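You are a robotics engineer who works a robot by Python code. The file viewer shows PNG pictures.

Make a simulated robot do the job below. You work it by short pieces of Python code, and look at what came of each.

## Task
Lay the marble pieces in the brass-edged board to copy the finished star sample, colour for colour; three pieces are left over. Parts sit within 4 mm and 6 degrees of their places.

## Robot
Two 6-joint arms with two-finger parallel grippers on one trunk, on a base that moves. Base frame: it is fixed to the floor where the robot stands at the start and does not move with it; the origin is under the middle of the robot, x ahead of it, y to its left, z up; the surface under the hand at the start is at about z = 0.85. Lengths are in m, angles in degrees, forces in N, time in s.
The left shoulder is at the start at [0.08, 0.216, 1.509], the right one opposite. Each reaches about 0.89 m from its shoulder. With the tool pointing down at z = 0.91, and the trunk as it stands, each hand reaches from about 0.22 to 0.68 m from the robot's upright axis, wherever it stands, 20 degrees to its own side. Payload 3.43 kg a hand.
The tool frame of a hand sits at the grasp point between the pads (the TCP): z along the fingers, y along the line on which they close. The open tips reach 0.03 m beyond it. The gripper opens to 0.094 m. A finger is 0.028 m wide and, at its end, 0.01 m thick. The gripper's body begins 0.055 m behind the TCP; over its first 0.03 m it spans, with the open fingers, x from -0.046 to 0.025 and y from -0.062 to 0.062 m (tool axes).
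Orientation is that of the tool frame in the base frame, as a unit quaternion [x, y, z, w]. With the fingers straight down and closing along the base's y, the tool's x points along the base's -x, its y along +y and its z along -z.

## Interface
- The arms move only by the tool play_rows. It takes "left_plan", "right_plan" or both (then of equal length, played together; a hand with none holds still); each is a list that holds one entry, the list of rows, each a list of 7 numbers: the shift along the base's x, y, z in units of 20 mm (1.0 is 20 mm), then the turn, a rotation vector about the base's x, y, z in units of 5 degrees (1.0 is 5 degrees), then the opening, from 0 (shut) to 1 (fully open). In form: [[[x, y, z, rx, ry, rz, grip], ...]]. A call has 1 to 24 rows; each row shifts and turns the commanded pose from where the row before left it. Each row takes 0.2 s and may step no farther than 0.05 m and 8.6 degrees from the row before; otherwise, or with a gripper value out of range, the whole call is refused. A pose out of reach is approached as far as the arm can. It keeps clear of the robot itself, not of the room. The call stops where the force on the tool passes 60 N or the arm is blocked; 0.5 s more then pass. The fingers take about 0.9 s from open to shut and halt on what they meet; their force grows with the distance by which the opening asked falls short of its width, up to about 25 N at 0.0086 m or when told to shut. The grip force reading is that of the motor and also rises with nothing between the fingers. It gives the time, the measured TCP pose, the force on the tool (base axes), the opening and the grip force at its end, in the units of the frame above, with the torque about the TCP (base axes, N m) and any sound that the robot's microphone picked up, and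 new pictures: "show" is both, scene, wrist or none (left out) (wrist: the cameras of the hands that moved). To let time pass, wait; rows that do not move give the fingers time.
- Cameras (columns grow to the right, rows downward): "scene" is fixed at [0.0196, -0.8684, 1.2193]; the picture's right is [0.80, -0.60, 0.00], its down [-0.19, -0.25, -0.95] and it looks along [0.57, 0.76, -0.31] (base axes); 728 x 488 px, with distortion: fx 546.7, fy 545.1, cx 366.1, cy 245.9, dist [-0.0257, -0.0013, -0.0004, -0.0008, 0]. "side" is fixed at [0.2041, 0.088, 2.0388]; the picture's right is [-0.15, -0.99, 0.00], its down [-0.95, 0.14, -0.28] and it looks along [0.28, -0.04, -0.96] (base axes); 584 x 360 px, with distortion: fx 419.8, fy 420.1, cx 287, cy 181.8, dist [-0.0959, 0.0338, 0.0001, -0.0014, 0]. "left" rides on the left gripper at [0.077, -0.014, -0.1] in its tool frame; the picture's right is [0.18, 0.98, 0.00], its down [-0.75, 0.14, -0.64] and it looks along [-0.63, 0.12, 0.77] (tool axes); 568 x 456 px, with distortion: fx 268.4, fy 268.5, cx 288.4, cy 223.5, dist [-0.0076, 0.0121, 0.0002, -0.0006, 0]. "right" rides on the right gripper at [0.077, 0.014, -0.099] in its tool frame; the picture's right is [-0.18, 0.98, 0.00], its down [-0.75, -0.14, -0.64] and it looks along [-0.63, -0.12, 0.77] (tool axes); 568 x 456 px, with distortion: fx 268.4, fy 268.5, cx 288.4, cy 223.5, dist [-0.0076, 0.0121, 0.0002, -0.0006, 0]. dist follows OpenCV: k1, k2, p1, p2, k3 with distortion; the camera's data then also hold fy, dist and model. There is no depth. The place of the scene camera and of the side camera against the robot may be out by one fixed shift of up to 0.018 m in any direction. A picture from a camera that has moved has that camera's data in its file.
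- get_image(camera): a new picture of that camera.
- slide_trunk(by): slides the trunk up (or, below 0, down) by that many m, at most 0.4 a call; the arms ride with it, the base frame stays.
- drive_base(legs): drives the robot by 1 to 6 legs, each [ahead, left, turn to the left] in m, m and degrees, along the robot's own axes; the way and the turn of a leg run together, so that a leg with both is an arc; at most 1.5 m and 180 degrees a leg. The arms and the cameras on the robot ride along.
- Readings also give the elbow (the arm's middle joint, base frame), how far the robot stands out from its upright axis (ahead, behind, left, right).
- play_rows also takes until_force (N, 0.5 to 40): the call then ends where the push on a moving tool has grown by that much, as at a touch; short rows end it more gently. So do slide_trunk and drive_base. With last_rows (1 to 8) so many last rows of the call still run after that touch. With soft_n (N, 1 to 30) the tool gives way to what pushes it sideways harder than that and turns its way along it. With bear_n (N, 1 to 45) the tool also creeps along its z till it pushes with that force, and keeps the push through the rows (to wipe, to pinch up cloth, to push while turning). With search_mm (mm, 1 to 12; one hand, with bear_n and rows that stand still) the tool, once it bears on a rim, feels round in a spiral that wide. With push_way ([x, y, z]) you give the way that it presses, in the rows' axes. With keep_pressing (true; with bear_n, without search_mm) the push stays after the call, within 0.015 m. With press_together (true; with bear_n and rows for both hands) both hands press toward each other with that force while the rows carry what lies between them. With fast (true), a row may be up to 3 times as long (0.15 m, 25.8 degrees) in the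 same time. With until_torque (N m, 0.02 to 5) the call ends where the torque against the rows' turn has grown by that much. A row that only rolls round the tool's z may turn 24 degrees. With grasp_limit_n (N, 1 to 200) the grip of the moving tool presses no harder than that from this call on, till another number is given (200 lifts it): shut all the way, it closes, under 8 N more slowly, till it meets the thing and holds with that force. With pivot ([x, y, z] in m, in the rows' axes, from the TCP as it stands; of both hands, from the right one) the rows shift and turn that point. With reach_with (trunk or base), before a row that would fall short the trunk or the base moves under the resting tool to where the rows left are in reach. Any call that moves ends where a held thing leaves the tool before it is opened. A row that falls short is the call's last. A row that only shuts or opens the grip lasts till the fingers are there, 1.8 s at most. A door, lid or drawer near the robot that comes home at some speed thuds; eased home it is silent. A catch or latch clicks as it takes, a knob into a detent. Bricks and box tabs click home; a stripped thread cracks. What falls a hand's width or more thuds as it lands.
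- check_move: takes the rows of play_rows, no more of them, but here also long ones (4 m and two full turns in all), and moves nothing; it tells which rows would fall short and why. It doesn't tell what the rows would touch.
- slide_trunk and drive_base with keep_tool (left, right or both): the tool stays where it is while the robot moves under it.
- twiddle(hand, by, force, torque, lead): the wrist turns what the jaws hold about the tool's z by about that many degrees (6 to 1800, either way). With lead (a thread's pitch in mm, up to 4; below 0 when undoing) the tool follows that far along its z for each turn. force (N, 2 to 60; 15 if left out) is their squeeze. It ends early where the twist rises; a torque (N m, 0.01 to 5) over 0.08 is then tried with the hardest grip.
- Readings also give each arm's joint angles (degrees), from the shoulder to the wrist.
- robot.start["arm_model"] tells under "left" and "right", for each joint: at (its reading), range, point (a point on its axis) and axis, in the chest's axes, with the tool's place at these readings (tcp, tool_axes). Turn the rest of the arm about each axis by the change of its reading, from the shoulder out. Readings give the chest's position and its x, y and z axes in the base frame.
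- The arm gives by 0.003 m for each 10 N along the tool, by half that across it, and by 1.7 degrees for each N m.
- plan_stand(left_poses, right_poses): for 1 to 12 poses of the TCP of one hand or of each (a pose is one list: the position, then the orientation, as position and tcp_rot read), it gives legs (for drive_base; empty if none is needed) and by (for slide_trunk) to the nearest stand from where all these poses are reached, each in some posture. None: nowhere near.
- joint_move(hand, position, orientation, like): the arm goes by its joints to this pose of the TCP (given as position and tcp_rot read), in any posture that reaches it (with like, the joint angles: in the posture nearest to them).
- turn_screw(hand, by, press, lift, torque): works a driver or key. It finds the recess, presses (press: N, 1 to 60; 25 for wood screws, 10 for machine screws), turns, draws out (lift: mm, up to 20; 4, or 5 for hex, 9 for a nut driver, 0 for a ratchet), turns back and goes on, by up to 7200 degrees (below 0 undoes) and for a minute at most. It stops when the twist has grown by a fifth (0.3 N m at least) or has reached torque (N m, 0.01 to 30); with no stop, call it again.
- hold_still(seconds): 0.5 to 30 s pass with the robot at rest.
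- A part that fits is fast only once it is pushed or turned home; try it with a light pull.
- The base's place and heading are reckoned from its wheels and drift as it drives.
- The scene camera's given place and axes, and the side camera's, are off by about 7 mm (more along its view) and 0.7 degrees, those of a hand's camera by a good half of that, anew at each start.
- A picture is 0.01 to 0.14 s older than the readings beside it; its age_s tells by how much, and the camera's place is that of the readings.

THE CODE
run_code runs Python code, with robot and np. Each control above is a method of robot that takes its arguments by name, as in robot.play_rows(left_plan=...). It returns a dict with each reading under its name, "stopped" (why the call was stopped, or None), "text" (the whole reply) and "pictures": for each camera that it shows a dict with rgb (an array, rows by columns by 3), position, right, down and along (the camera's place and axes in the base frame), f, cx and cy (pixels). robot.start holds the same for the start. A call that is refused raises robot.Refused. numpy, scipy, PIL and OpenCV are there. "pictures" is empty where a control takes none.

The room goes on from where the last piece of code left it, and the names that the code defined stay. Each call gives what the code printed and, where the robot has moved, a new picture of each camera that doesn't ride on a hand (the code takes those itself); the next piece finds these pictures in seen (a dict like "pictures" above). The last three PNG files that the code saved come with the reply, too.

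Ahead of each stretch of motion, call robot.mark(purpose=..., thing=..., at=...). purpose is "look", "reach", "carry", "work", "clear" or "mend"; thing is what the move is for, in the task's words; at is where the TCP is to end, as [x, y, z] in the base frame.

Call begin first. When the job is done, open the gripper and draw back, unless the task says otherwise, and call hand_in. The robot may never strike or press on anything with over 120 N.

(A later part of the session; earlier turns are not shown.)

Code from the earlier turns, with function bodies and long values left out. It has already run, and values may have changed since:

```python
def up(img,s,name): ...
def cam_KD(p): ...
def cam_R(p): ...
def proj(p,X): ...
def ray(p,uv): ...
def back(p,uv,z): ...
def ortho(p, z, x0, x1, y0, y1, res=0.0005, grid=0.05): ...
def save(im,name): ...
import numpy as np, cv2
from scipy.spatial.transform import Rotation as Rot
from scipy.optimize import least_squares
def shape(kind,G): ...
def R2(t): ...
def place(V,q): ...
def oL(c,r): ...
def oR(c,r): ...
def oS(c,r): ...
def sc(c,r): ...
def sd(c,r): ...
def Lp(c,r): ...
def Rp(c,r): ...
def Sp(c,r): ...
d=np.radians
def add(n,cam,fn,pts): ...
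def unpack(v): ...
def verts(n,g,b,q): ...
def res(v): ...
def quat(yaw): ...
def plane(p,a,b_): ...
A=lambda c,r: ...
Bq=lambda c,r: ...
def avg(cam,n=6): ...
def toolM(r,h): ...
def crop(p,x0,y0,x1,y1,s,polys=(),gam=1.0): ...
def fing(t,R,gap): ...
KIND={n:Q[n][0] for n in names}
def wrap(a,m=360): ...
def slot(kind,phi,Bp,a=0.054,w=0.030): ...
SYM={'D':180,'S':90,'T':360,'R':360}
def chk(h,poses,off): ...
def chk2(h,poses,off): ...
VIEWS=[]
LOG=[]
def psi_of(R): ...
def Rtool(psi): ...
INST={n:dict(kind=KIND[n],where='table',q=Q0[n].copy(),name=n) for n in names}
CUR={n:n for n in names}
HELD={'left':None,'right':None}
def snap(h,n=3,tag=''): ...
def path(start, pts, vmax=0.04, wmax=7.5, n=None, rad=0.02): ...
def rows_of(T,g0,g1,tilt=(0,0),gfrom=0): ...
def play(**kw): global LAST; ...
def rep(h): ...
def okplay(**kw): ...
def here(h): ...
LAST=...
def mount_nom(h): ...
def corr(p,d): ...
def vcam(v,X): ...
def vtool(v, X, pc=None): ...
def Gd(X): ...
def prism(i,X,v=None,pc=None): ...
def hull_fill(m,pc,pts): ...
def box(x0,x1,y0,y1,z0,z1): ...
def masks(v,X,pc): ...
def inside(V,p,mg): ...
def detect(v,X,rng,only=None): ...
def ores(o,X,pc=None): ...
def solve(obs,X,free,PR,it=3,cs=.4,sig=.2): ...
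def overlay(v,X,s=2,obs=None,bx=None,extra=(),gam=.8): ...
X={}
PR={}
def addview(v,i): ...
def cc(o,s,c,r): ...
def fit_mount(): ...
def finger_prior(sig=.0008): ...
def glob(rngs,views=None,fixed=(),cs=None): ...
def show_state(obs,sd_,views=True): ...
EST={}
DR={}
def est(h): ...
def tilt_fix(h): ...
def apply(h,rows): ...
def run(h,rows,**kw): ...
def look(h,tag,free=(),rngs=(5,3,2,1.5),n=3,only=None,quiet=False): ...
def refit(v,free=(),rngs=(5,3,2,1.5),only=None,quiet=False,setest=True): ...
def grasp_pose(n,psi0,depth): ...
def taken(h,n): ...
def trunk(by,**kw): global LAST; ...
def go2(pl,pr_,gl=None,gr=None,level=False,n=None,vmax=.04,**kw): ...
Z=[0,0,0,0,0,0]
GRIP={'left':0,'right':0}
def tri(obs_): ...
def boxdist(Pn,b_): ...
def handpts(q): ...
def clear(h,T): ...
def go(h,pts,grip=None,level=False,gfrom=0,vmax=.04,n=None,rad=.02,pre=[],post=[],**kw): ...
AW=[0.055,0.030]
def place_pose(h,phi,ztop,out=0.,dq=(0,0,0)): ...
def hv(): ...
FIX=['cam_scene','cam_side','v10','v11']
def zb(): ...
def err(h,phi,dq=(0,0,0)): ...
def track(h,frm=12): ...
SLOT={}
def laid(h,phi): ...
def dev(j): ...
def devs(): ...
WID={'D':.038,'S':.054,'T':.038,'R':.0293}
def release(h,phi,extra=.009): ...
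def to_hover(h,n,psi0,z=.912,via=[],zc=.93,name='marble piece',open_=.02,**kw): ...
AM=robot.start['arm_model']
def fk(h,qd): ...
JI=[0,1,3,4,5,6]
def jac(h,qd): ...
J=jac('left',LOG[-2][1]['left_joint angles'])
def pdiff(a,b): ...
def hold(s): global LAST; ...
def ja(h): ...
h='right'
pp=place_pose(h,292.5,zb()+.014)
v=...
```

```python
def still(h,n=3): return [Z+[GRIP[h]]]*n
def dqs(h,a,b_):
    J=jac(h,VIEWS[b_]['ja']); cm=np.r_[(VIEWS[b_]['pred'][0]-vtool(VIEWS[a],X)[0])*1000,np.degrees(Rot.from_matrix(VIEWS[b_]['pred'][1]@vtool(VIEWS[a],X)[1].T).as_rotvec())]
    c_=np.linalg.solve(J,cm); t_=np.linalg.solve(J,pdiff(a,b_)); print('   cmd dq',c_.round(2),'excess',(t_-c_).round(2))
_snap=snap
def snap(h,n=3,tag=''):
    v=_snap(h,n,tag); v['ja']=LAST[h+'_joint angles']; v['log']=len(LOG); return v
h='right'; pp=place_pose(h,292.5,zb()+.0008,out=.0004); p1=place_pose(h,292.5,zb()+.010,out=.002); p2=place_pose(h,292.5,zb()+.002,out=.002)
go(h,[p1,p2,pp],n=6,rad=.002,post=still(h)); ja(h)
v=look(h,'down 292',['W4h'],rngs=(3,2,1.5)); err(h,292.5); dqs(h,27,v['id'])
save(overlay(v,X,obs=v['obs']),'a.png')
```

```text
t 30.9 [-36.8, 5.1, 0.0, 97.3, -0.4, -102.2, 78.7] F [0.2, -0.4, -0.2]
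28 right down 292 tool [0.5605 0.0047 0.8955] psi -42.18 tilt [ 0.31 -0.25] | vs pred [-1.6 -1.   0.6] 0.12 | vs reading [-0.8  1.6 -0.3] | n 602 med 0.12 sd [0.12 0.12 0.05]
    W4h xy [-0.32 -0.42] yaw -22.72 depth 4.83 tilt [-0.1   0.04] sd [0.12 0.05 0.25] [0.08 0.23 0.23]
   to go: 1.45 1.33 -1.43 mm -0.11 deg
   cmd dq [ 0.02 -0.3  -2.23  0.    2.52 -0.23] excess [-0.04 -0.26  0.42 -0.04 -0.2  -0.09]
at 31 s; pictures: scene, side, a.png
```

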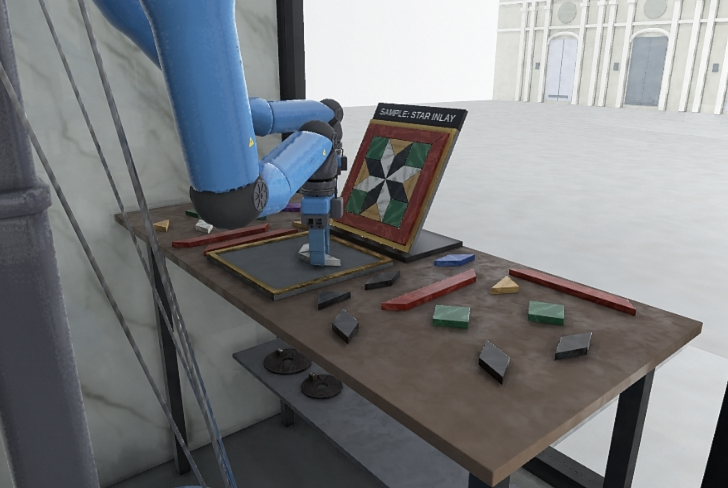

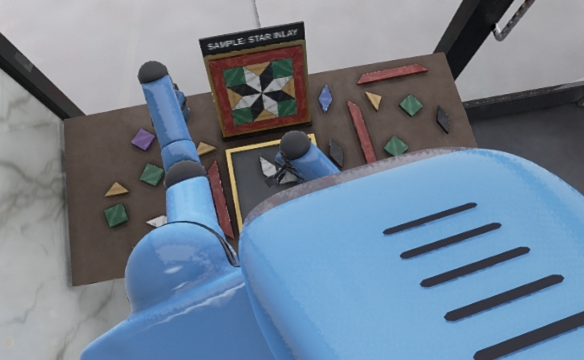

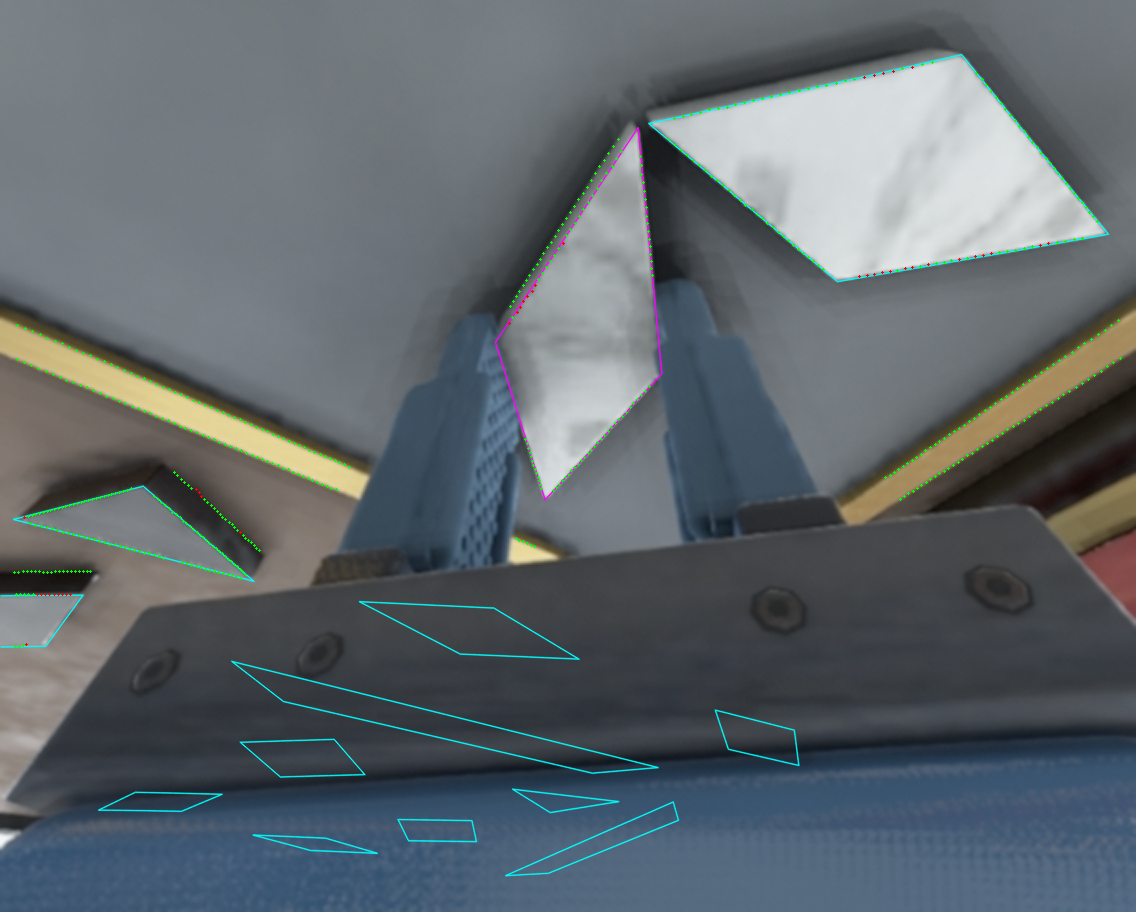

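```python
def ja_of(v):
    if 'ja' in v: return v['ja']
    h=v['cam']; best=min(LOG,key=lambda e:np.linalg.norm(np.array(e[1][h+'_position'])-v['t'])); return best[1][h+'_joint angles']
def jerr(h,frm=14):
    for v in VIEWS[frm:]:
        if v['cam']!=h: continue
        t,R=vtool(v,X); e=np.r_[(t-v['dr'][0])*1000,np.degrees(Rot.from_matrix(R@Rtool(v['dr'][1]).T).as_rotvec())]
        print(v['id'],v['tag'].ljust(12),e.round(2),'joint',np.linalg.solve(jac(h,ja_of(v)),e).round(2), ja_of(v))
np.set_printoptions(suppress=True,linewidth=200)
jerr('left'); jerr('right')
for kw,r in LOG[-5:]: print(r['t'],r['chest position'],r['trunk travel left (down, up)'])
print(np.round(np.array(LOG[-1][0]['right_plan'][0])[:,:6]*[20,20,20,5,5,5],2))
print(np.round(np.array(LOG[-4][0]['right_plan'][0])[:,:6]*[20,20,20,5,5,5],2))
```

```text
14 at W2        [ 0.72 -0.78  0.27 -0.19 -0.04  0.24] joint [-0.04  0.16 -0.27  0.18  0.04  0.24] [34.7, 49.5, 0.0, 30.0, 0.1, -79.6, -44.9]
16 shut W2      [ 1.15 -1.08 -0.37 -0.25  0.07  0.21] joint [-0.09  0.61 -1.28  0.16  0.47  0.27] [34.7, 49.8, 0.0, 29.3, 0.1, -79.3, -44.9]
18 lifted W2    [ 1.78 -0.96 -0.67 -0.24  0.11  0.3 ] joint [-0.13  1.01 -2.14  0.13  0.89  0.4 ] [34.7, 49.8, 0.0, 29.3, 0.1, -79.3, -44.9]
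20 over 22      [-1.56 -2.06 -1.39  0.03  0.17 -0.15] joint [-0.38 -0.05 -0.2   0.03  0.07  0.23] [-21.3, 0.9, 0.0, 104.6, 0.0, -105.7, 23.5]
21 down 22      [ 0.13 -1.42 -1.53  0.04  0.18 -0.15] joint [-0.19  0.17 -0.48  0.02  0.12  0.04] [-20.8, 1.3, 0.0, 101.5, 0.0, -102.9, 23.5]
22 trim 22      [ 0.24 -1.22 -0.42  0.03  0.14 -0.21] joint [-0.15  0.18 -0.28  0.03 -0.04 -0.05] [-21.0, 1.1, 0.0, 101.8, 0.0, -103.0, 23.6]
23 let go W2b   [-0.48 -2.12 -0.68  0.04  0.16  0.31] joint [-0.33  0.13 -0.27  0.02 -0.02  0.64] [-21.1, 1.0, 0.0, 101.8, 0.0, -103.0, 24.3]
24 over W1      [ 0.07  0.5   0.45 -0.13  0.06  0.27] joint [ 0.09  0.11 -0.11  0.11 -0.09  0.18] [13.2, 36.6, 0.0, 52.7, 0.1, -89.5, -39.2]
15 at W4        [0.43 1.02 0.86 0.17 0.06 0.06] joint [-0.15  0.05  0.11  0.07 -0.32  0.1 ] [47.1, -6.9, 0.0, 115.1, 0.0, -108.4, 15.7]
17 shut W4      [-0.65  1.1   1.4   0.26  0.07  0.12] joint [ 0.03 -0.01  0.27  0.13 -0.5  -0.11] [47.2, -6.9, 0.0, 115.2, 0.0, -108.5, 15.6]
19 lifted W4    [ 0.86  0.13 -1.41  0.16  0.24  0.09] joint [-0.18  0.19 -0.44 -0.07 -0.03  0.06] [47.0, -6.9, 0.0, 115.5, 0.0, -108.8, 15.7]
25 over 292     [ 0.82 -0.19 -0.4  -0.18 -0.35 -0.17] joint [-0.09 -0.02 -0.05 -0.37  0.24  0.17] [-36.8, 5.7, 0.0, 99.0, -0.4, -104.5, 79.1]
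26 over 292 +   [ 1.25  0.01 -0.4  -0.18 -0.34 -0.16] joint [-0.07  0.06 -0.14 -0.36  0.25  0.15] [-36.8, 5.7, 0.0, 99.1, -0.4, -104.5, 79.0]
27 over 292 +   [ 1.31  0.09 -0.44 -0.19 -0.33 -0.17] joint [-0.08  0.08 -0.18 -0.36  0.25  0.16] [-36.8, 5.7, 0.0, 99.1, -0.4, -104.5, 79.0]
28 down 292     [-0.27 -0.92  0.12 -0.25 -0.31 -0.05] joint [-0.12 -0.18  0.23 -0.4   0.04  0.09] [-36.8, 5.1, 0.0, 97.3, -0.4, -102.2, 78.7]
24.2 [0.1702, -0.0105, 1.4268] [-0.76, 0.08]
27.7 [0.1705, -0.0124, 1.4267] [-0.76, 0.08]
28.3 [0.1707, -0.0121, 1.4267] [-0.76, 0.08]
29.1 [0.1708, -0.0119, 1.4267] [-0.76, 0.08]
30.9 [0.1709, -0.0119, 1.4267] [-0.76, 0.08]
[[ 0.07 -0.28 -0.8   0.    0.    0.04]
 [ 0.2  -0.85 -2.4   0.    0.    0.11]
 [ 0.16 -0.7  -4.17  0.    0.    0.09]
 [ 0.    0.   -4.25  0.    0.    0.  ]
 [-0.39  0.83 -2.23  0.    0.    0.  ]
 [-0.29  0.62 -0.51  0.    0.    0.  ]
 [ 0.    0.    0.    0.    0.    0.  ]
 [ 0.    0.    0.    0.    0.    0.  ]
 [ 0.    0.    0.    0.    0.    0.  ]]
[[ 1.72  7.43  0.05 -0.01 -0.02  0.34]
 [ 5.16 22.29  0.15 -0.01 -0.02  1.01]
 [ 8.6  37.15  0.24 -0.01 -0.02  1.68]
 [ 8.6  37.15  0.24 -0.01 -0.02  1.68]
 [ 8.6  37.15  0.24 -0.01 -0.02  1.68]
 [ 8.6  37.15  0.24 -0.01 -0.02  1.68]
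 [ 8.6  37.15  0.24 -0.01 -0.02  1.68]
 [ 8.6  37.15  0.24 -0.01 -0.02  1.68]
 [ 8.6  37.15  0.24 -0.01 -0.02  1.68]
 [ 8.6  37.15  0.24 -0.01 -0.02  1.68]
 [ 8.6  37.15  0.24 -0.01 -0.02  1.68]
 [ 8.6  37.15  0.24 -0.01 -0.02  1.68]
 [ 8.6  37.15  0.24 -0.01 -0.02  1.68]
 [ 3.83 16.56 -8.91 -0.01 -0.02  0.75]
 [ 0.    0.   -7.63 -0.01 -0.02  0.  ]]
at 31 s; pictures: none, as the robot has not moved
```

```python
h='right'; pp=place_pose(h,292.5,zb()+.0010,out=.0003); a=28
e=est(h); go(h,[e+(pp-e)*.8],n=2); ja(h)
v=look(h,'trim 292',['W4h'],rngs=(3,2,1.5)); err(h,292.5); dqs(h,a,v['id'])
for s_ in(.5,.6):
    hold(s_); ja(h); a=v['id']; v=look(h,'trim 292 +',['W4h'],rngs=(3,2,1.5)); err(h,292.5); dqs(h,a,v['id'])
```

```text
t 32.2 [-36.8, 5.2, 0.0, 97.1, -0.4, -102.1, 78.7] F [-1.0, -0.2, -0.8]
29 right trim 292 tool [0.5608 0.0057 0.8956] psi -42.03 tilt [ 0.27 -0.22] | vs pred [-1.   0.1  0.4] 0.24 | vs reading [-1.9  1.4  0.5] | n 508 med 0.13 sd [0.25 0.15 0.17]
    W4h xy [-0.3  -0.41] yaw -22.71 depth 4.80 tilt [-0.1   0.04] sd [0.12 0.05 0.25] [0.07 0.23 0.23]
   to go: 1.19 0.37 -1.47 mm -0.28 deg
   cmd dq [ 0.01  0.23 -0.35 -0.    0.11  0.08] excess [-0.08 -0.1   0.2   0.05 -0.12 -0.16]
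   t 32.7 [-36.8, 5.2, 0.0, 97.1, -0.4, -102.1, 78.7] F [-0.7, -0.1, -0.5]
30 right trim 292 + tool [0.5608 0.0056 0.8956] psi -42.04 tilt [ 0.27 -0.23] | vs pred [ 0. -0. -0.] -0.01 | vs reading [-1.9  1.3  0.5] | n 508 med 0.13 sd [0.25 0.15 0.17]
    W4h xy [-0.31 -0.41] yaw -22.71 depth 4.82 tilt [-0.1   0.05] sd [0.12 0.05 0.25] [0.07 0.23 0.23]
   to go: 1.16 0.41 -1.47 mm -0.26 deg
   cmd dq [-0.  0.  0.  0. -0. -0.] excess [ 0.    0.01 -0.01 -0.01 -0.01  0.  ]
   t 33.3 [-36.8, 5.2, 0.0, 97.1, -0.4, -102.1, 78.7] F [0.5, 0.6, -0.2]
31 right trim 292 + tool [0.5608 0.0057 0.8957] psi -42.03 tilt [ 0.28 -0.22] | vs pred [0.  0.  0.1] 0.01 | vs reading [-2.   1.4  0.6] | n 510 med 0.14 sd [0.25 0.15 0.17]
    W4h xy [-0.3  -0.41] yaw -22.72 depth 4.80 tilt [-0.1   0.05] sd [0.12 0.05 0.25] [0.08 0.23 0.23]
   to go: 1.14 0.37 -1.54 mm -0.27 deg
   cmd dq [-0.  0.  0.  0. -0. -0.] excess [-0.   -0.01  0.02  0.01  0.01 -0.01]
at 33 s; pictures: scene, side
```

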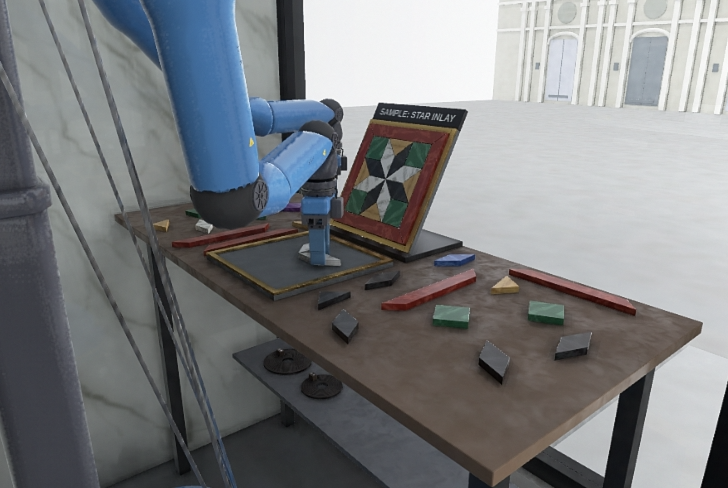

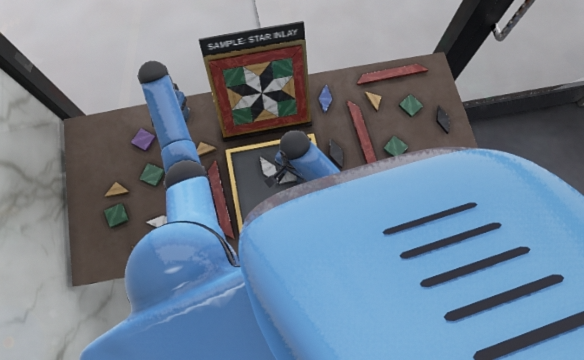

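```python
v=VIEWS[31]; print([(o['i'],len(o['u'])) for o in v['obs']],[(o['i'],len(o['u'])) for o in VIEWS[28]['obs']])
for i in(28,29,30,31): print((X['v%d'%i][:3]*1000).round(2),np.degrees(X['v%d'%i][3:]).round(2),VIEWS[i]['p']['position'])
save(overlay(v,X,obs=v['obs']),'a.png')
```

```text
[('W2b', 26), ('K2', 37), ('XT', 127), ('I', 105), ('O', 100), ('W4h', 115)] [('W2b', 116), ('K2', 38), ('XT', 128), ('I', 106), ('O', 99), ('W4h', 115)]
[ 0.3   0.69 -0.2 ] [ 0.04 -0.11 -0.01] [0.512  0.067  0.9941]
[-1.02  1.03  0.  ] [-0.07 -0.05 -0.2 ] [0.513  0.0689 0.9942]
[-0.98  1.05  0.05] [-0.07 -0.05 -0.19] [0.513  0.0689 0.9942]
[-1.    1.03  0.04] [-0.06 -0.04 -0.2 ] [0.513  0.0689 0.9943]
at 33 s; pictures: a.png
```

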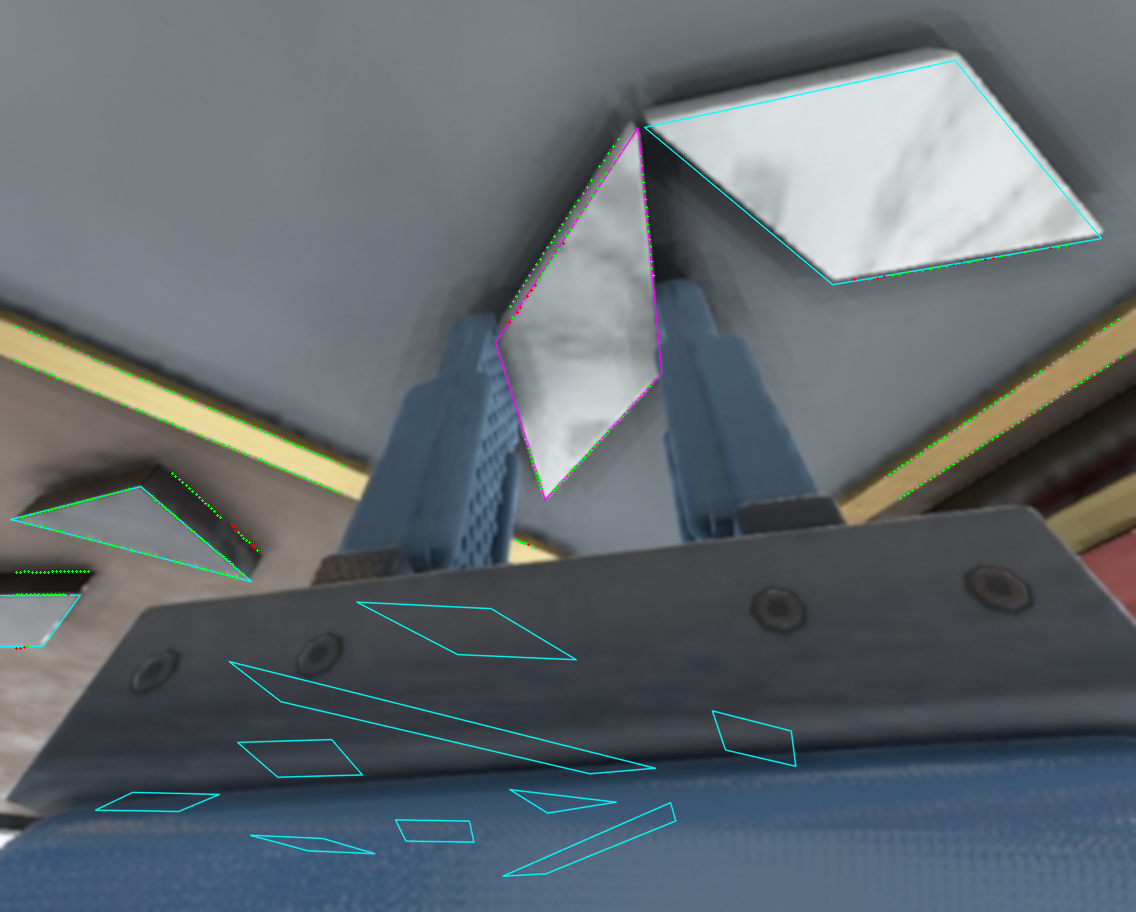

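```python
for i in(28,29,30,31):
    v=VIEWS[i]; X['v%d'%i]=np.zeros(6); refit(v,['W4h'],rngs=(7,5,3,2,1.5)); print([(o['i'],len(o['u']),np.median(np.abs(ores(o,X))).round(2)) for o in v['obs']],(X['v%d'%i][:3]*1000).round(2),np.degrees(X['v%d'%i][3:]).round(2))
a,b_=VIEWS[28]['p']['rgb'],VIEWS[31]['p']['rgb']
im=np.dstack([cv2.cvtColor(a,cv2.COLOR_RGB2GRAY),cv2.cvtColor(b_,cv2.COLOR_RGB2GRAY),cv2.cvtColor(b_,cv2.COLOR_RGB2GRAY)])
up(im[:320],3,'a.png')
```

```text
28 right down 292 tool [0.5605 0.0047 0.8955] psi -42.18 tilt [ 0.32 -0.25] | vs pred [-1.6 -1.   0.6] 0.12 | vs reading [-0.8  1.6 -0.3] | n 602 med 0.12 sd [0.12 0.12 0.05]
    W4h xy [-0.33 -0.42] yaw -22.72 depth 4.83 tilt [-0.1   0.04] sd [0.12 0.05 0.25] [0.07 0.23 0.23]
[('W2b', 116, np.float64(0.15)), ('K2', 38, np.float64(0.22)), ('XT', 128, np.float64(0.11)), ('I', 106, np.float64(0.06)), ('O', 99, np.float64(0.14)), ('W4h', 115, np.float64(0.14))] [ 0.31  0.69 -0.2 ] [ 0.04 -0.11 -0.01]
29 right trim 292 tool [0.5612 0.0049 0.8952] psi -42.19 tilt [ 0.27 -0.2 ] | vs pred [-0.6 -0.6  0.1] 0.08 | vs reading [-1.5  0.6  0.1] | n 602 med 0.12 sd [0.12 0.12 0.05]
    W4h xy [-0.3  -0.41] yaw -22.71 depth 4.81 tilt [-0.1   0.05] sd [0.12 0.05 0.25] [0.07 0.23 0.23]
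[('W2b', 116, np.float64(0.17)), ('K2', 37, np.float64(0.38)), ('XT', 128, np.float64(0.11)), ('I', 106, np.float64(0.06)), ('O', 100, np.float64(0.14)), ('W4h', 115, np.float64(0.13))] [-0.98  1.47  0.82] [-0.05 -0.14 -0.07]
30 right trim 292 + tool [0.5612 0.0049 0.8952] psi -42.19 tilt [ 0.26 -0.22] | vs pred [ 0.4 -0.8 -0.4] -0.16 | vs reading [-1.5  0.6  0.1] | n 602 med 0.12 sd [0.12 0.12 0.05]
    W4h xy [-0.32 -0.41] yaw -22.72 depth 4.82 tilt [-0.1   0.04] sd [0.12 0.05 0.25] [0.07 0.23 0.23]
[('W2b', 116, np.float64(0.18)), ('K2', 37, np.float64(0.32)), ('XT', 128, np.float64(0.12)), ('I', 106, np.float64(0.07)), ('O', 100, np.float64(0.13)), ('W4h', 115, np.float64(0.12))] [-0.95  1.47  0.84] [-0.06 -0.14 -0.07]
31 right trim 292 + tool [0.5612 0.0049 0.8953] psi -42.19 tilt [ 0.28 -0.2 ] | vs pred [ 0.4 -0.7 -0.3] -0.15 | vs reading [-1.6  0.6  0.2] | n 602 med 0.13 sd [0.12 0.12 0.05]
    W4h xy [-0.3  -0.41] yaw -22.72 depth 4.80 tilt [-0.1   0.05] sd [0.12 0.05 0.25] [0.08 0.23 0.23]
[('W2b', 116, np.float64(0.15)), ('K2', 38, np.float64(0.35)), ('XT', 127, np.float64(0.14)), ('I', 106, np.float64(0.07)), ('O', 100, np.float64(0.11)), ('W4h', 115, np.float64(0.15))] [-0.93  1.46  0.85] [-0.05 -0.14 -0.07]
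at 33 s; pictures: a.png
```

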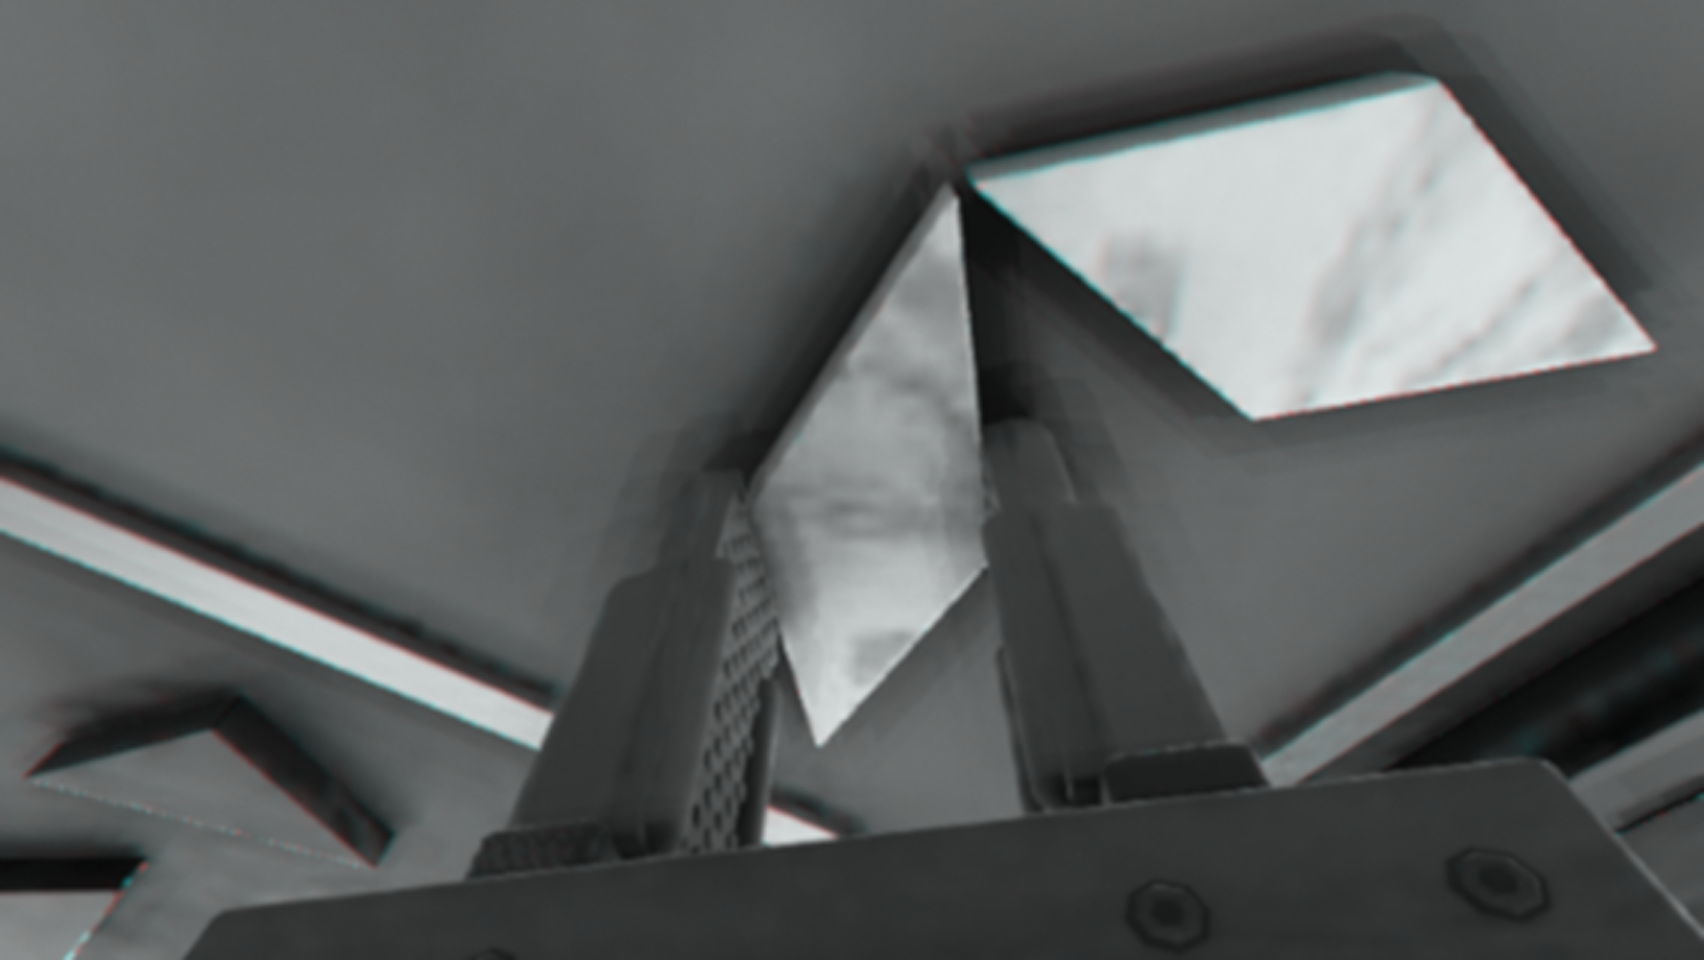

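```python
def init_from(v,t,R):
    # set the view's offset so that the tool pose is (t,R)
    k='v%d'%v['id']
    def rs(z):
        X[k]=z; t2,R2_=vtool(v,X); return np.r_[t2-t,Rot.from_matrix(R2_@R.T).as_rotvec()*.2]
    X[k]=least_squares(rs,np.zeros(6)).x
def look(h,tag,free=(),rngs=(7,5,3,2,1.5),n=3,only=None,quiet=False,mix=.5):
    v=snap(h,n=n,tag=tag); addview(v,len(VIEWS)-1); v['dr']=[DR[h][0].copy(),DR[h][1]]; v['pred']=[EST[h][0].copy(),EST[h][1].copy()]
    init_from(v,*EST[h]); X['v%d'%v['id']]*=mix
    return refit(v,free,rngs,only,quiet)
def release(h,phi,extra=.009,pre=[]):
    k=INST[HELD[h]]['kind']
    if not pre: robot.mark(purpose='clear',thing='laid marble piece',at=(est(h)[:3]+[0,0,.03]).tolist())
    run(h,pre+[Z+[(WID[k]+extra)/.094]]); j=laid(h,phi); print('before',np.round(dev(j),2))
    v=look(h,'let go '+j,[j],rngs=(5,3,2,1.5)); print('after',np.round(dev(j),2)); return v
for i in(26,27,30,31): VIEWS[i]['bad']=True
obs,sd_=glob([1.5],hv(),FIX); fit_mount(); show_state(obs,sd_,False); devs()
h='right'; refit(VIEWS[31],['W4h'],rngs=(3,2,1.5)); err(h,292.5)
pp=place_pose(h,292.5,zb()+.0008,out=.0002); rows=rows_of(path(est(h),[pp],n=2),0,0)
v=release(h,292.5,pre=rows+still(h,3)); dqs(h,31,v['id']); ja(h); save(overlay(v,X,obs=v['obs']),'a.png')
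```

```text
left nominal [ 0.0769 -0.0147 -0.0985] by BA [ 0.0806 -0.0154 -0.097 ] by fingers [ 0.0798 -0.0154 -0.0964  0.0138] [-0.   0.1 -0.1 -0.2  0.1  0.1]
right nominal [ 0.079   0.0142 -0.0994] by BA [ 0.0683  0.012  -0.088 ] by fingers [ 0.0662  0.0116 -0.0882  0.0132] [ 0.1 -0.  -0.1  0.3 -0.1 -0.   0.1 -0.2]
{'aD': (53.83, 0.06), 'aS': (54.16, 0.06), 'hT': (37.85, 0.07), 'LR': (245.98, 0.62), 'wR': (29.3, 0.07), 'th': (11.28, 0.05), 'zt': (858.94, 0.56), 'zb': (868.31, 0.6), 'Bi': (248.88, 0.27), 'Bo': (273.0, 0.29), 'zr': (861.57, 0.56)}
B [0.5398 0.0523] 2.52 e0 [-0.6 -0.8] -0.05
left [ 0.  -3.8 -1.2] [-0.31 -0.39  0.34] [0.4 0.5 0.5] [0.04 0.04 0.04]
right [-0.2  1.1 15.7] [-0.11 -0.09 -0.14] [0.4 0.5 0.5] [0.05 0.05 0.04]
W2@22 (-0.5,-0.9) 0.5°
31 right trim 292 + tool [0.5613 0.0053 0.8952] psi -42.15 tilt [ 0.36 -0.23] | vs pred [ 0.5 -0.3 -0.4] -0.11 | vs reading [-1.5  1.   0.1] | n 600 med 0.11 sd [0.11 0.12 0.05]
    W4h xy [-0.31 -0.39] yaw -22.70 depth 4.84 tilt [-0.11  0.05] sd [0.12 0.05 0.25] [0.08 0.23 0.23]
   to go: 0.58 1.07 -1.69 mm -0.13 deg
before [ 0.23 -0.29  0.  ]
32 right let go W4b tool [0.5619 0.0068 0.8935] psi -42.60 tilt [ 0.21 -0.08] | vs pred [ 0.   0.7 -0.8] -0.32 | vs reading [-0.9  1.8 -0.2] | n 565 med 0.11 sd [0.11 0.12 0.05]
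after [ 0.04  0.1  -0.33]
   cmd dq [-0.05  0.15 -0.35 -0.    0.19  0.18] excess [ 0.03  0.07 -0.22  0.22  0.13  0.33]
   t 35.1 [-36.8, 5.4, 0.0, 96.5, -0.2, -101.8, 79.2] F [-0.7, 0.4, -0.2]
at 35 s; pictures: scene, side, a.png
```

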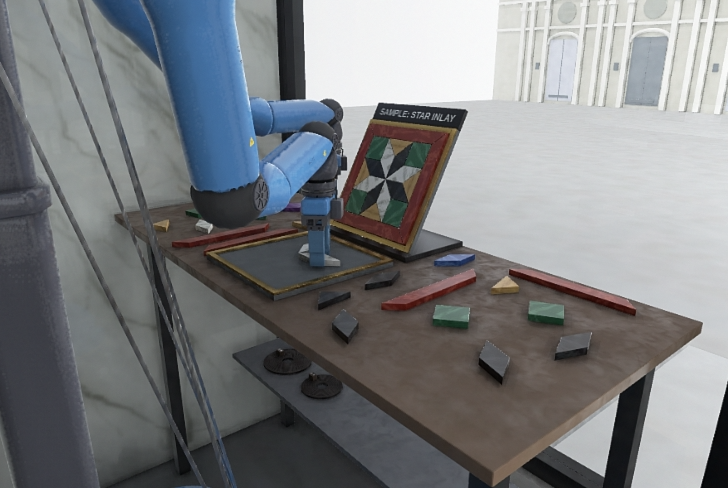

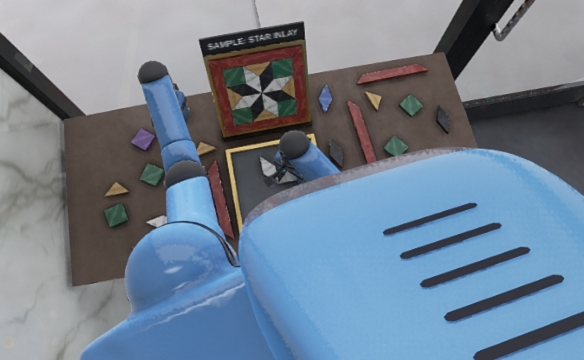

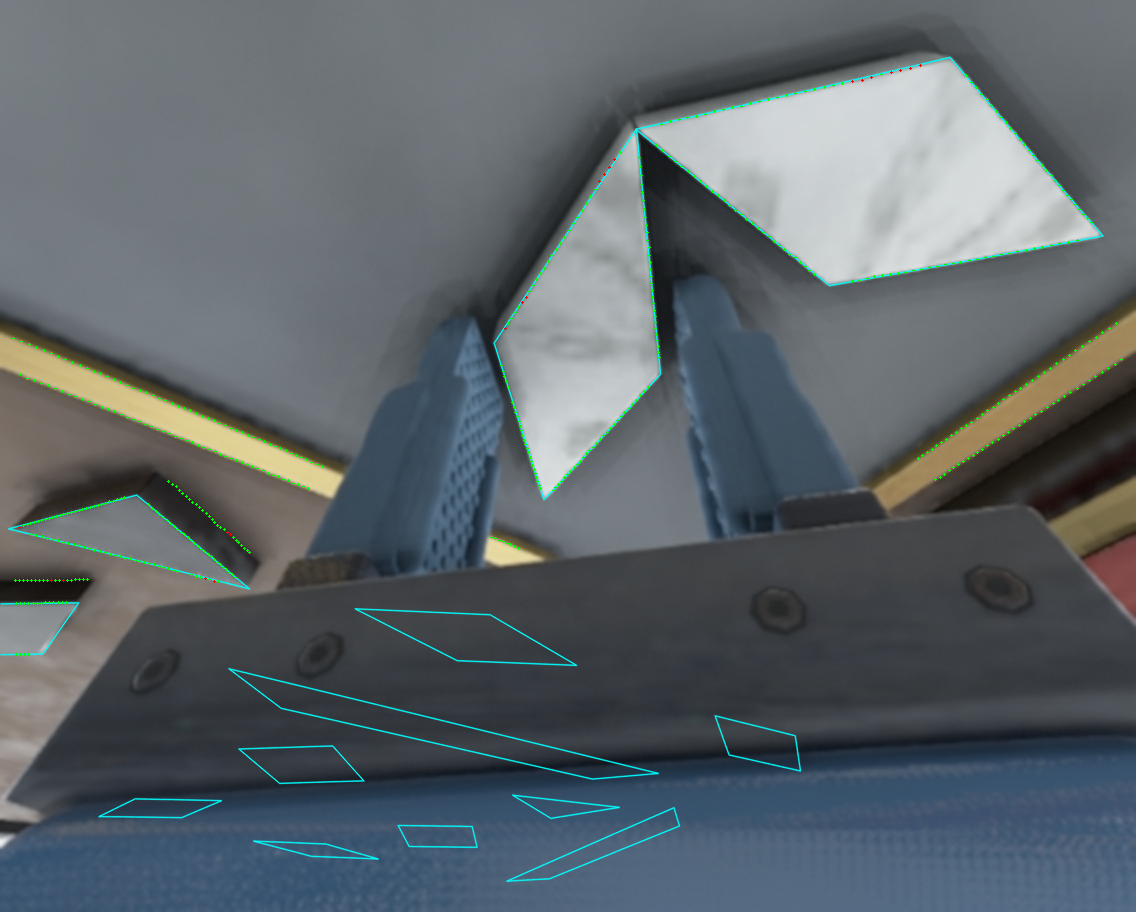

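```python
NAME={'W':'white marble diamond','K':'black marble diamond','G':'green marble square','T':'tan marble triangle','R':'red marble strip'}
def to_hover(h,n,psi0,z=.910,via=[],zc=.928,open_=.02,**kw):
    gp=grasp_pose(n,psi0,.005); robot.mark(purpose='reach',thing=NAME[n[0]],at=gp[:3].tolist()); e=est(h)
    go(h,[np.r_[e[:2],zc,e[3]]]+via+[np.r_[gp[:2],zc,gp[3]],np.r_[gp[:2],z,gp[3]]],grip=(WID[KIND[n]]+open_)/.094,gfrom=3,rad=.025,level=True,**kw)
    v=look(h,'over '+n,[n]); print('   grasp delta',(grasp_pose(n,psi0,.005)-est(h)).round(4)); return v
def pick(h,n,depth=.005,force=14):
    look(h,'over '+n,[n],quiet=True) if VIEWS[-1]['tag']!='over '+n else None
    gp=grasp_pose(n,est(h)[3],depth); robot.mark(purpose='reach',thing=NAME[n[0]],at=gp[:3].tolist())
    go(h,[gp+[0,0,.012,0],gp],n=5,rad=.008,level=True,post=[Z+[0]],grasp_limit_n=force)
    taken(h,n); PR[n+'h'][1][4:]=d(.25)
    v=look(h,'shut '+n,[n+'h']); print('   gap',LAST[h+'_finger_gap'],'grip',LAST[h+'_gripper_force'])
    if abs(LAST[h+'_finger_gap']-WID[KIND[n]])>.004: raise RuntimeError('grip width')
    return v
def carry(h,phi,via=[],zc=.926,out=.002,up_=.016,**kw):
    n=HELD[h]; pp=place_pose(h,phi,zb()+up_,out=out); e=est(h)
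    robot.mark(purpose='carry',thing=NAME[n[0]],at=place_pose(h,phi,zb())[:3].tolist())
    go(h,[np.r_[e[:2],zc,e[3]]]+via+[np.r_[pp[:2],zc,pp[3]],pp],rad=.02,level=True,post=still(h,2),**kw)
    v=look(h,'over %d'%phi,[n]); err(h,phi); return v
to_hover('right','K4',25)
pick('left','W1')
v=carry('left',112.5,via=[[0.64,0.27,0.926,-35]]); save(overlay(v,X,obs=v['obs']),'a.png')
jerr('right',28); jerr('left',22)
```

```text
33 right over K4 tool [ 0.67   -0.4911  0.9087] psi 26.67 tilt [0.1  0.36] | vs pred [-1.  -0.2 -1.3] 0.08 | vs reading [-2.1  1.1 -1.7] | n 136 med 0.24 sd [0.29 0.28 0.37]
   grasp delta [ 0.0015  0.0002 -0.0247 -0.0954]
35 left shut W1 tool [0.7975 0.3287 0.8839] psi -26.10 tilt [0.31 0.15] | vs pred [ 0.2 -0.4 -0.1] -0.06 | vs reading [-1.  -0.7 -0.1] | n 132 med 0.14 sd [0.23 0.15 0.18]
    W1h xy [-0.56  0.22] yaw -22.35 depth 4.46 tilt [-0.08  0.12] sd [0.2  0.23 0.52] [0.22 0.24 0.24]
   gap 0.0374 grip 12.1
36 left over 112 tool [0.5167 0.1001 0.91  ] psi -42.67 tilt [-0.14 -0.09] | vs pred [-1.1  0.4  0.2] -0.05 | vs reading [-1.8  1.2  0.8] | n 1081 med 0.15 sd [0.11 0.12 0.04]
    W1h xy [-0.43  0.25] yaw -22.32 depth 4.41 tilt [-0.09  0.12] sd [0.21 0.24 0.54] [0.23 0.24 0.24]
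   to go: 1.80 -2.19 -16.13 mm 0.01 deg
28 down 292     [-0.24 -0.58 -0.02 -0.26 -0.39 -0.01] joint [-0.19 -0.17  0.21 -0.45  0.12  0.1 ] [-36.8, 5.1, 0.0, 97.3, -0.4, -102.2, 78.7]
29 trim 292     [-0.86 -1.2   0.03 -0.23 -0.35  0.07] joint [-0.14 -0.3   0.37 -0.4   0.07 -0.02] [-36.8, 5.2, 0.0, 97.1, -0.4, -102.1, 78.7]
30 trim 292 +   [-0.69  0.45  0.02 -0.11 -0.37  0.06] joint [-0.28 -0.17  0.22 -0.32  0.19  0.16] [-36.8, 5.2, 0.0, 97.1, -0.4, -102.1, 78.7]
31 trim 292 +   [-0.8  -1.18  0.1  -0.23 -0.36  0.07] joint [-0.14 -0.29  0.37 -0.41  0.07 -0.02] [-36.8, 5.2, 0.0, 97.1, -0.4, -102.1, 78.7]
32 let go W4b   [-0.79 -0.51 -0.69 -0.08 -0.21 -0.25] joint [-0.11 -0.23  0.15 -0.19  0.19  0.32] [-36.8, 5.4, 0.0, 96.5, -0.2, -101.8, 79.2]
33 over K4      [-1.8  -0.67 -2.03  0.36 -0.1  -0.17] joint [ 0.32 -0.15 -0.13  0.36  0.17 -0.11] [32.2, 23.7, 0.0, 74.0, 0.4, -97.7, -59.0]
22 trim 22      [ 0.01 -0.85 -0.34 -0.01  0.15 -0.19] joint [-0.09  0.12 -0.2   0.06 -0.06 -0.09] [-21.0, 1.1, 0.0, 101.8, 0.0, -103.0, 23.6]
23 let go W2b   [-0.67 -1.76 -0.61  0.01  0.17  0.32] joint [-0.27  0.08 -0.2   0.06 -0.04  0.6 ] [-21.1, 1.0, 0.0, 101.8, 0.0, -103.0, 24.3]
24 over W1      [-0.19  0.69  0.47 -0.08  0.06  0.22] joint [ 0.1   0.05 -0.    0.06 -0.13  0.12] [13.2, 36.6, 0.0, 52.7, 0.1, -89.5, -39.2]
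34 over W1      [ 0.06  0.96 -0.4  -0.05  0.09  0.31] joint [ 0.1   0.17 -0.37  0.03  0.1   0.21] [13.2, 36.6, 0.0, 52.6, 0.1, -89.4, -39.2]
35 shut W1      [ 0.26  0.56 -0.46  0.15 -0.31  0.25] joint [ 0.02 -0.2   0.27 -0.08  0.26  0.24] [12.9, 37.2, 0.0, 46.5, -0.1, -83.3, -38.9]
36 over 112     [-0.82  0.99 -0.28 -0.09  0.14  0.2 ] joint [ 0.22 -0.13  0.07  0.14 -0.04  0.02] [-21.3, -10.3, 0.0, 116.2, 0.1, -106.0, -21.2]
at 45 s; pictures: scene, side, a.png
```

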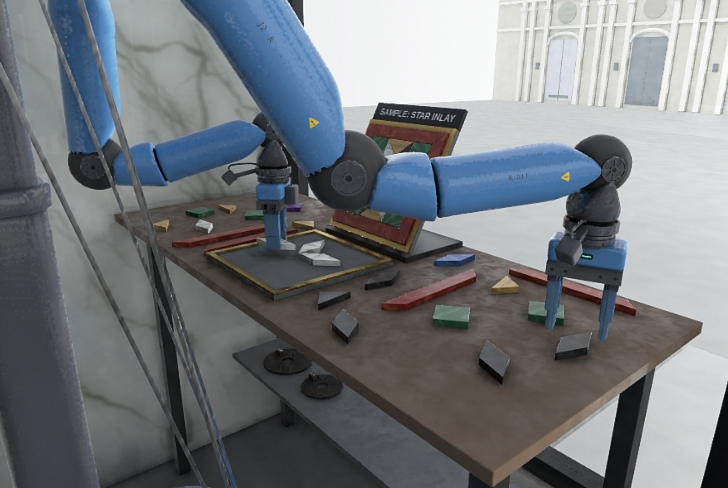

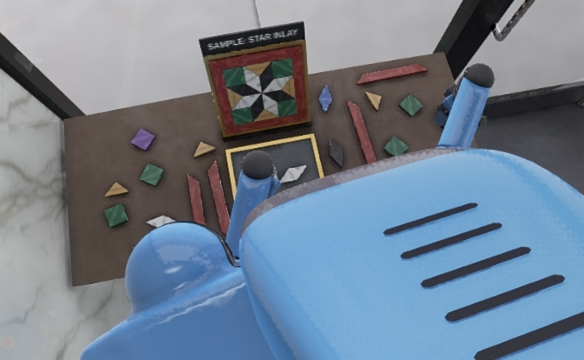

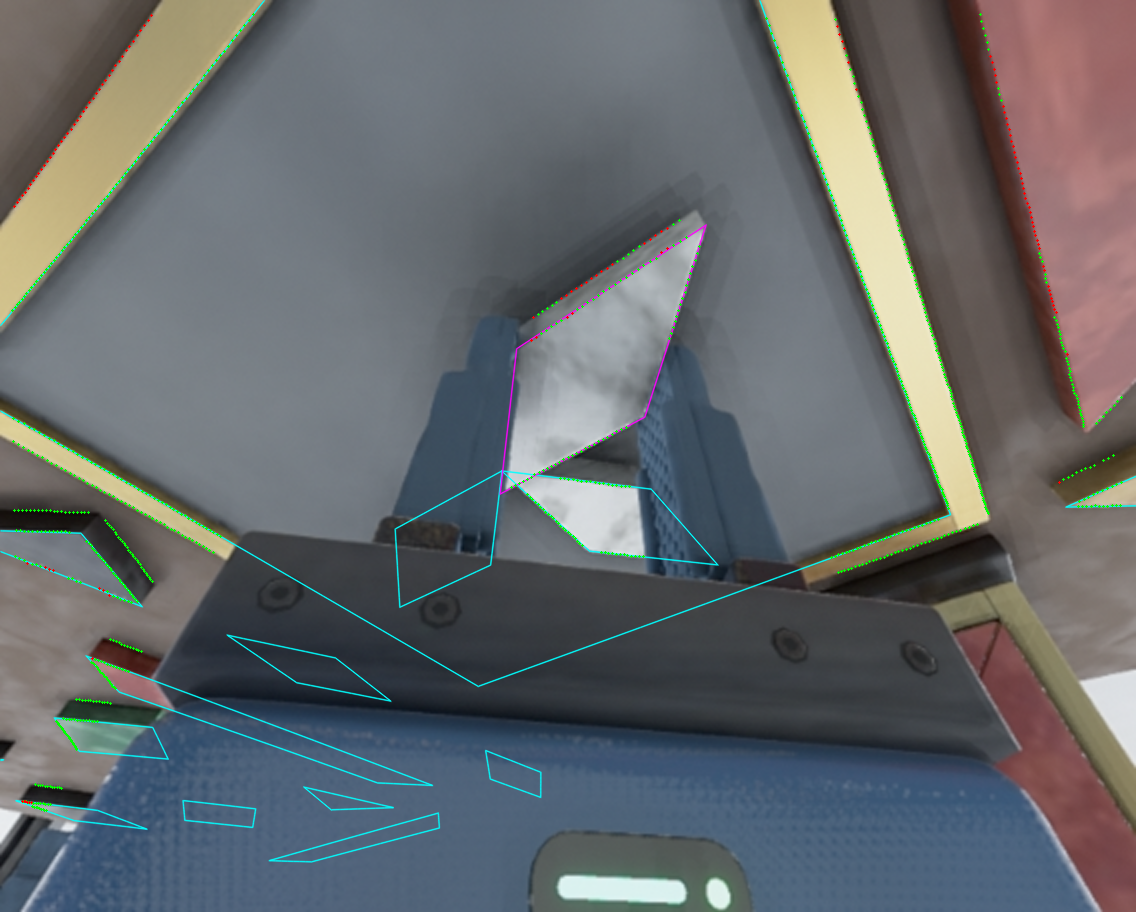

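```python
Y0={'left':(-.00002,0.),'right':(-.0004,-.2)}
def taken(h,n):
    t,R=EST[h]; ps_=np.radians(psi_of(R)); x=X[n]; i=n+'h'; k=KIND[n]
    INST[i]=dict(kind=k,where='hand',name=n); CUR[n]=i; HELD[h]=i
    yaw=np.degrees(x[2]-ps_); m={'D':None,'S':90,'T':90,'R':90}[k]
    if k=='D': c_=[22.5,-22.5]; yaw=yaw+min([wrap(a-yaw,180) for a in c_],key=abs)
    else: yaw=round(yaw/90)*90
    X[i]=np.r_[(R2(-ps_)@(x[:2]-t[:2]))[0],Y0[h][0],d(yaw+Y0[h][1]),Gd(X)['zt']-t[2],0,0]
    PR[i]=(X[i].copy(),np.array([.001,.00012 if k!='T' else .0004,d(.15 if k!='T' else .6),.0007,d(.25),d(.25)]))
PR['W1h'][0][1:3]=[-.00002,d(-22.5)]; PR['W1h'][1][1:3]=[.00012,d(.15)]
h='left'; refit(VIEWS[-1],['W1h'],rngs=(2,1.5))
def lower(h,phi,dz,out=.002,dq=(0,0,0),fin=0.,nst=3,**kw):
    n=HELD[h]; a=len(VIEWS)-1
    pp=place_pose(h,phi,zb()+dz,out=fin,dq=dq); p1=place_pose(h,phi,zb()+.0135,out=out,dq=dq); p2=place_pose(h,phi,zb()+dz+.0015,out=out,dq=dq)
    go(h,[p1,p2,pp],n=6,rad=.002,post=still(h,nst),**kw)
    v=look(h,'down %d'%phi,[n]); e=err(h,phi,dq); dqs(h,a,v['id']); ja(h); return e
def trim(h,phi,dz,dq=(0,0,0),gain=1.,nst=3,**kw):
    n=HELD[h]; a=len(VIEWS)-1; pp=place_pose(h,phi,zb()+dz,dq=dq); e=est(h)
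    go(h,[e+(pp-e)*gain],n=2,post=still(h,nst),**kw)
    v=look(h,'trim %d'%phi,[n]); e=err(h,phi,dq); dqs(h,a,v['id']); ja(h); return e
e=lower(h,112.5,.0008)
if np.hypot(*e[:2])<.0006: v=release(h,112.5); devs()
```

```text
36 left over 112 tool [0.5167 0.1001 0.91  ] psi -42.67 tilt [-0.14 -0.09] | vs pred [-1.1  0.4  0.2] -0.05 | vs reading [-1.8  1.2  0.8] | n 1082 med 0.15 sd [0.11 0.12 0.04]
    W1h xy [-0.61  0.01] yaw -22.49 depth 4.92 tilt [-0.1   0.12] sd [0.17 0.1  0.3 ] [0.11 0.23 0.21]
37 left down 112 tool [0.5195 0.0971 0.8935] psi -42.68 tilt [-0.13 -0.08] | vs pred [ 0.7 -0.8 -0.7] -0.20 | vs reading [-1.1 -0.2 -1.1] | n 955 med 0.16 sd [0.1  0.11 0.03]
    W1h xy [-0.73  0.02] yaw -22.48 depth 5.03 tilt [-0.1   0.08] sd [0.16 0.1  0.3 ] [0.11 0.23 0.2 ]
   to go: -0.66 0.73 -0.23 mm 0.19 deg
   cmd dq [-0.24  0.15 -3.   -0.    2.84  0.42] excess [-0.11  0.14 -0.25 -0.02  0.12 -0.1 ]
   t 46.9 [-21.6, -10.0, 0.0, 113.0, 0.1, -103.0, -20.9] F [0.3, -0.4, -0.7]
at 47 s; pictures: scene, side
```

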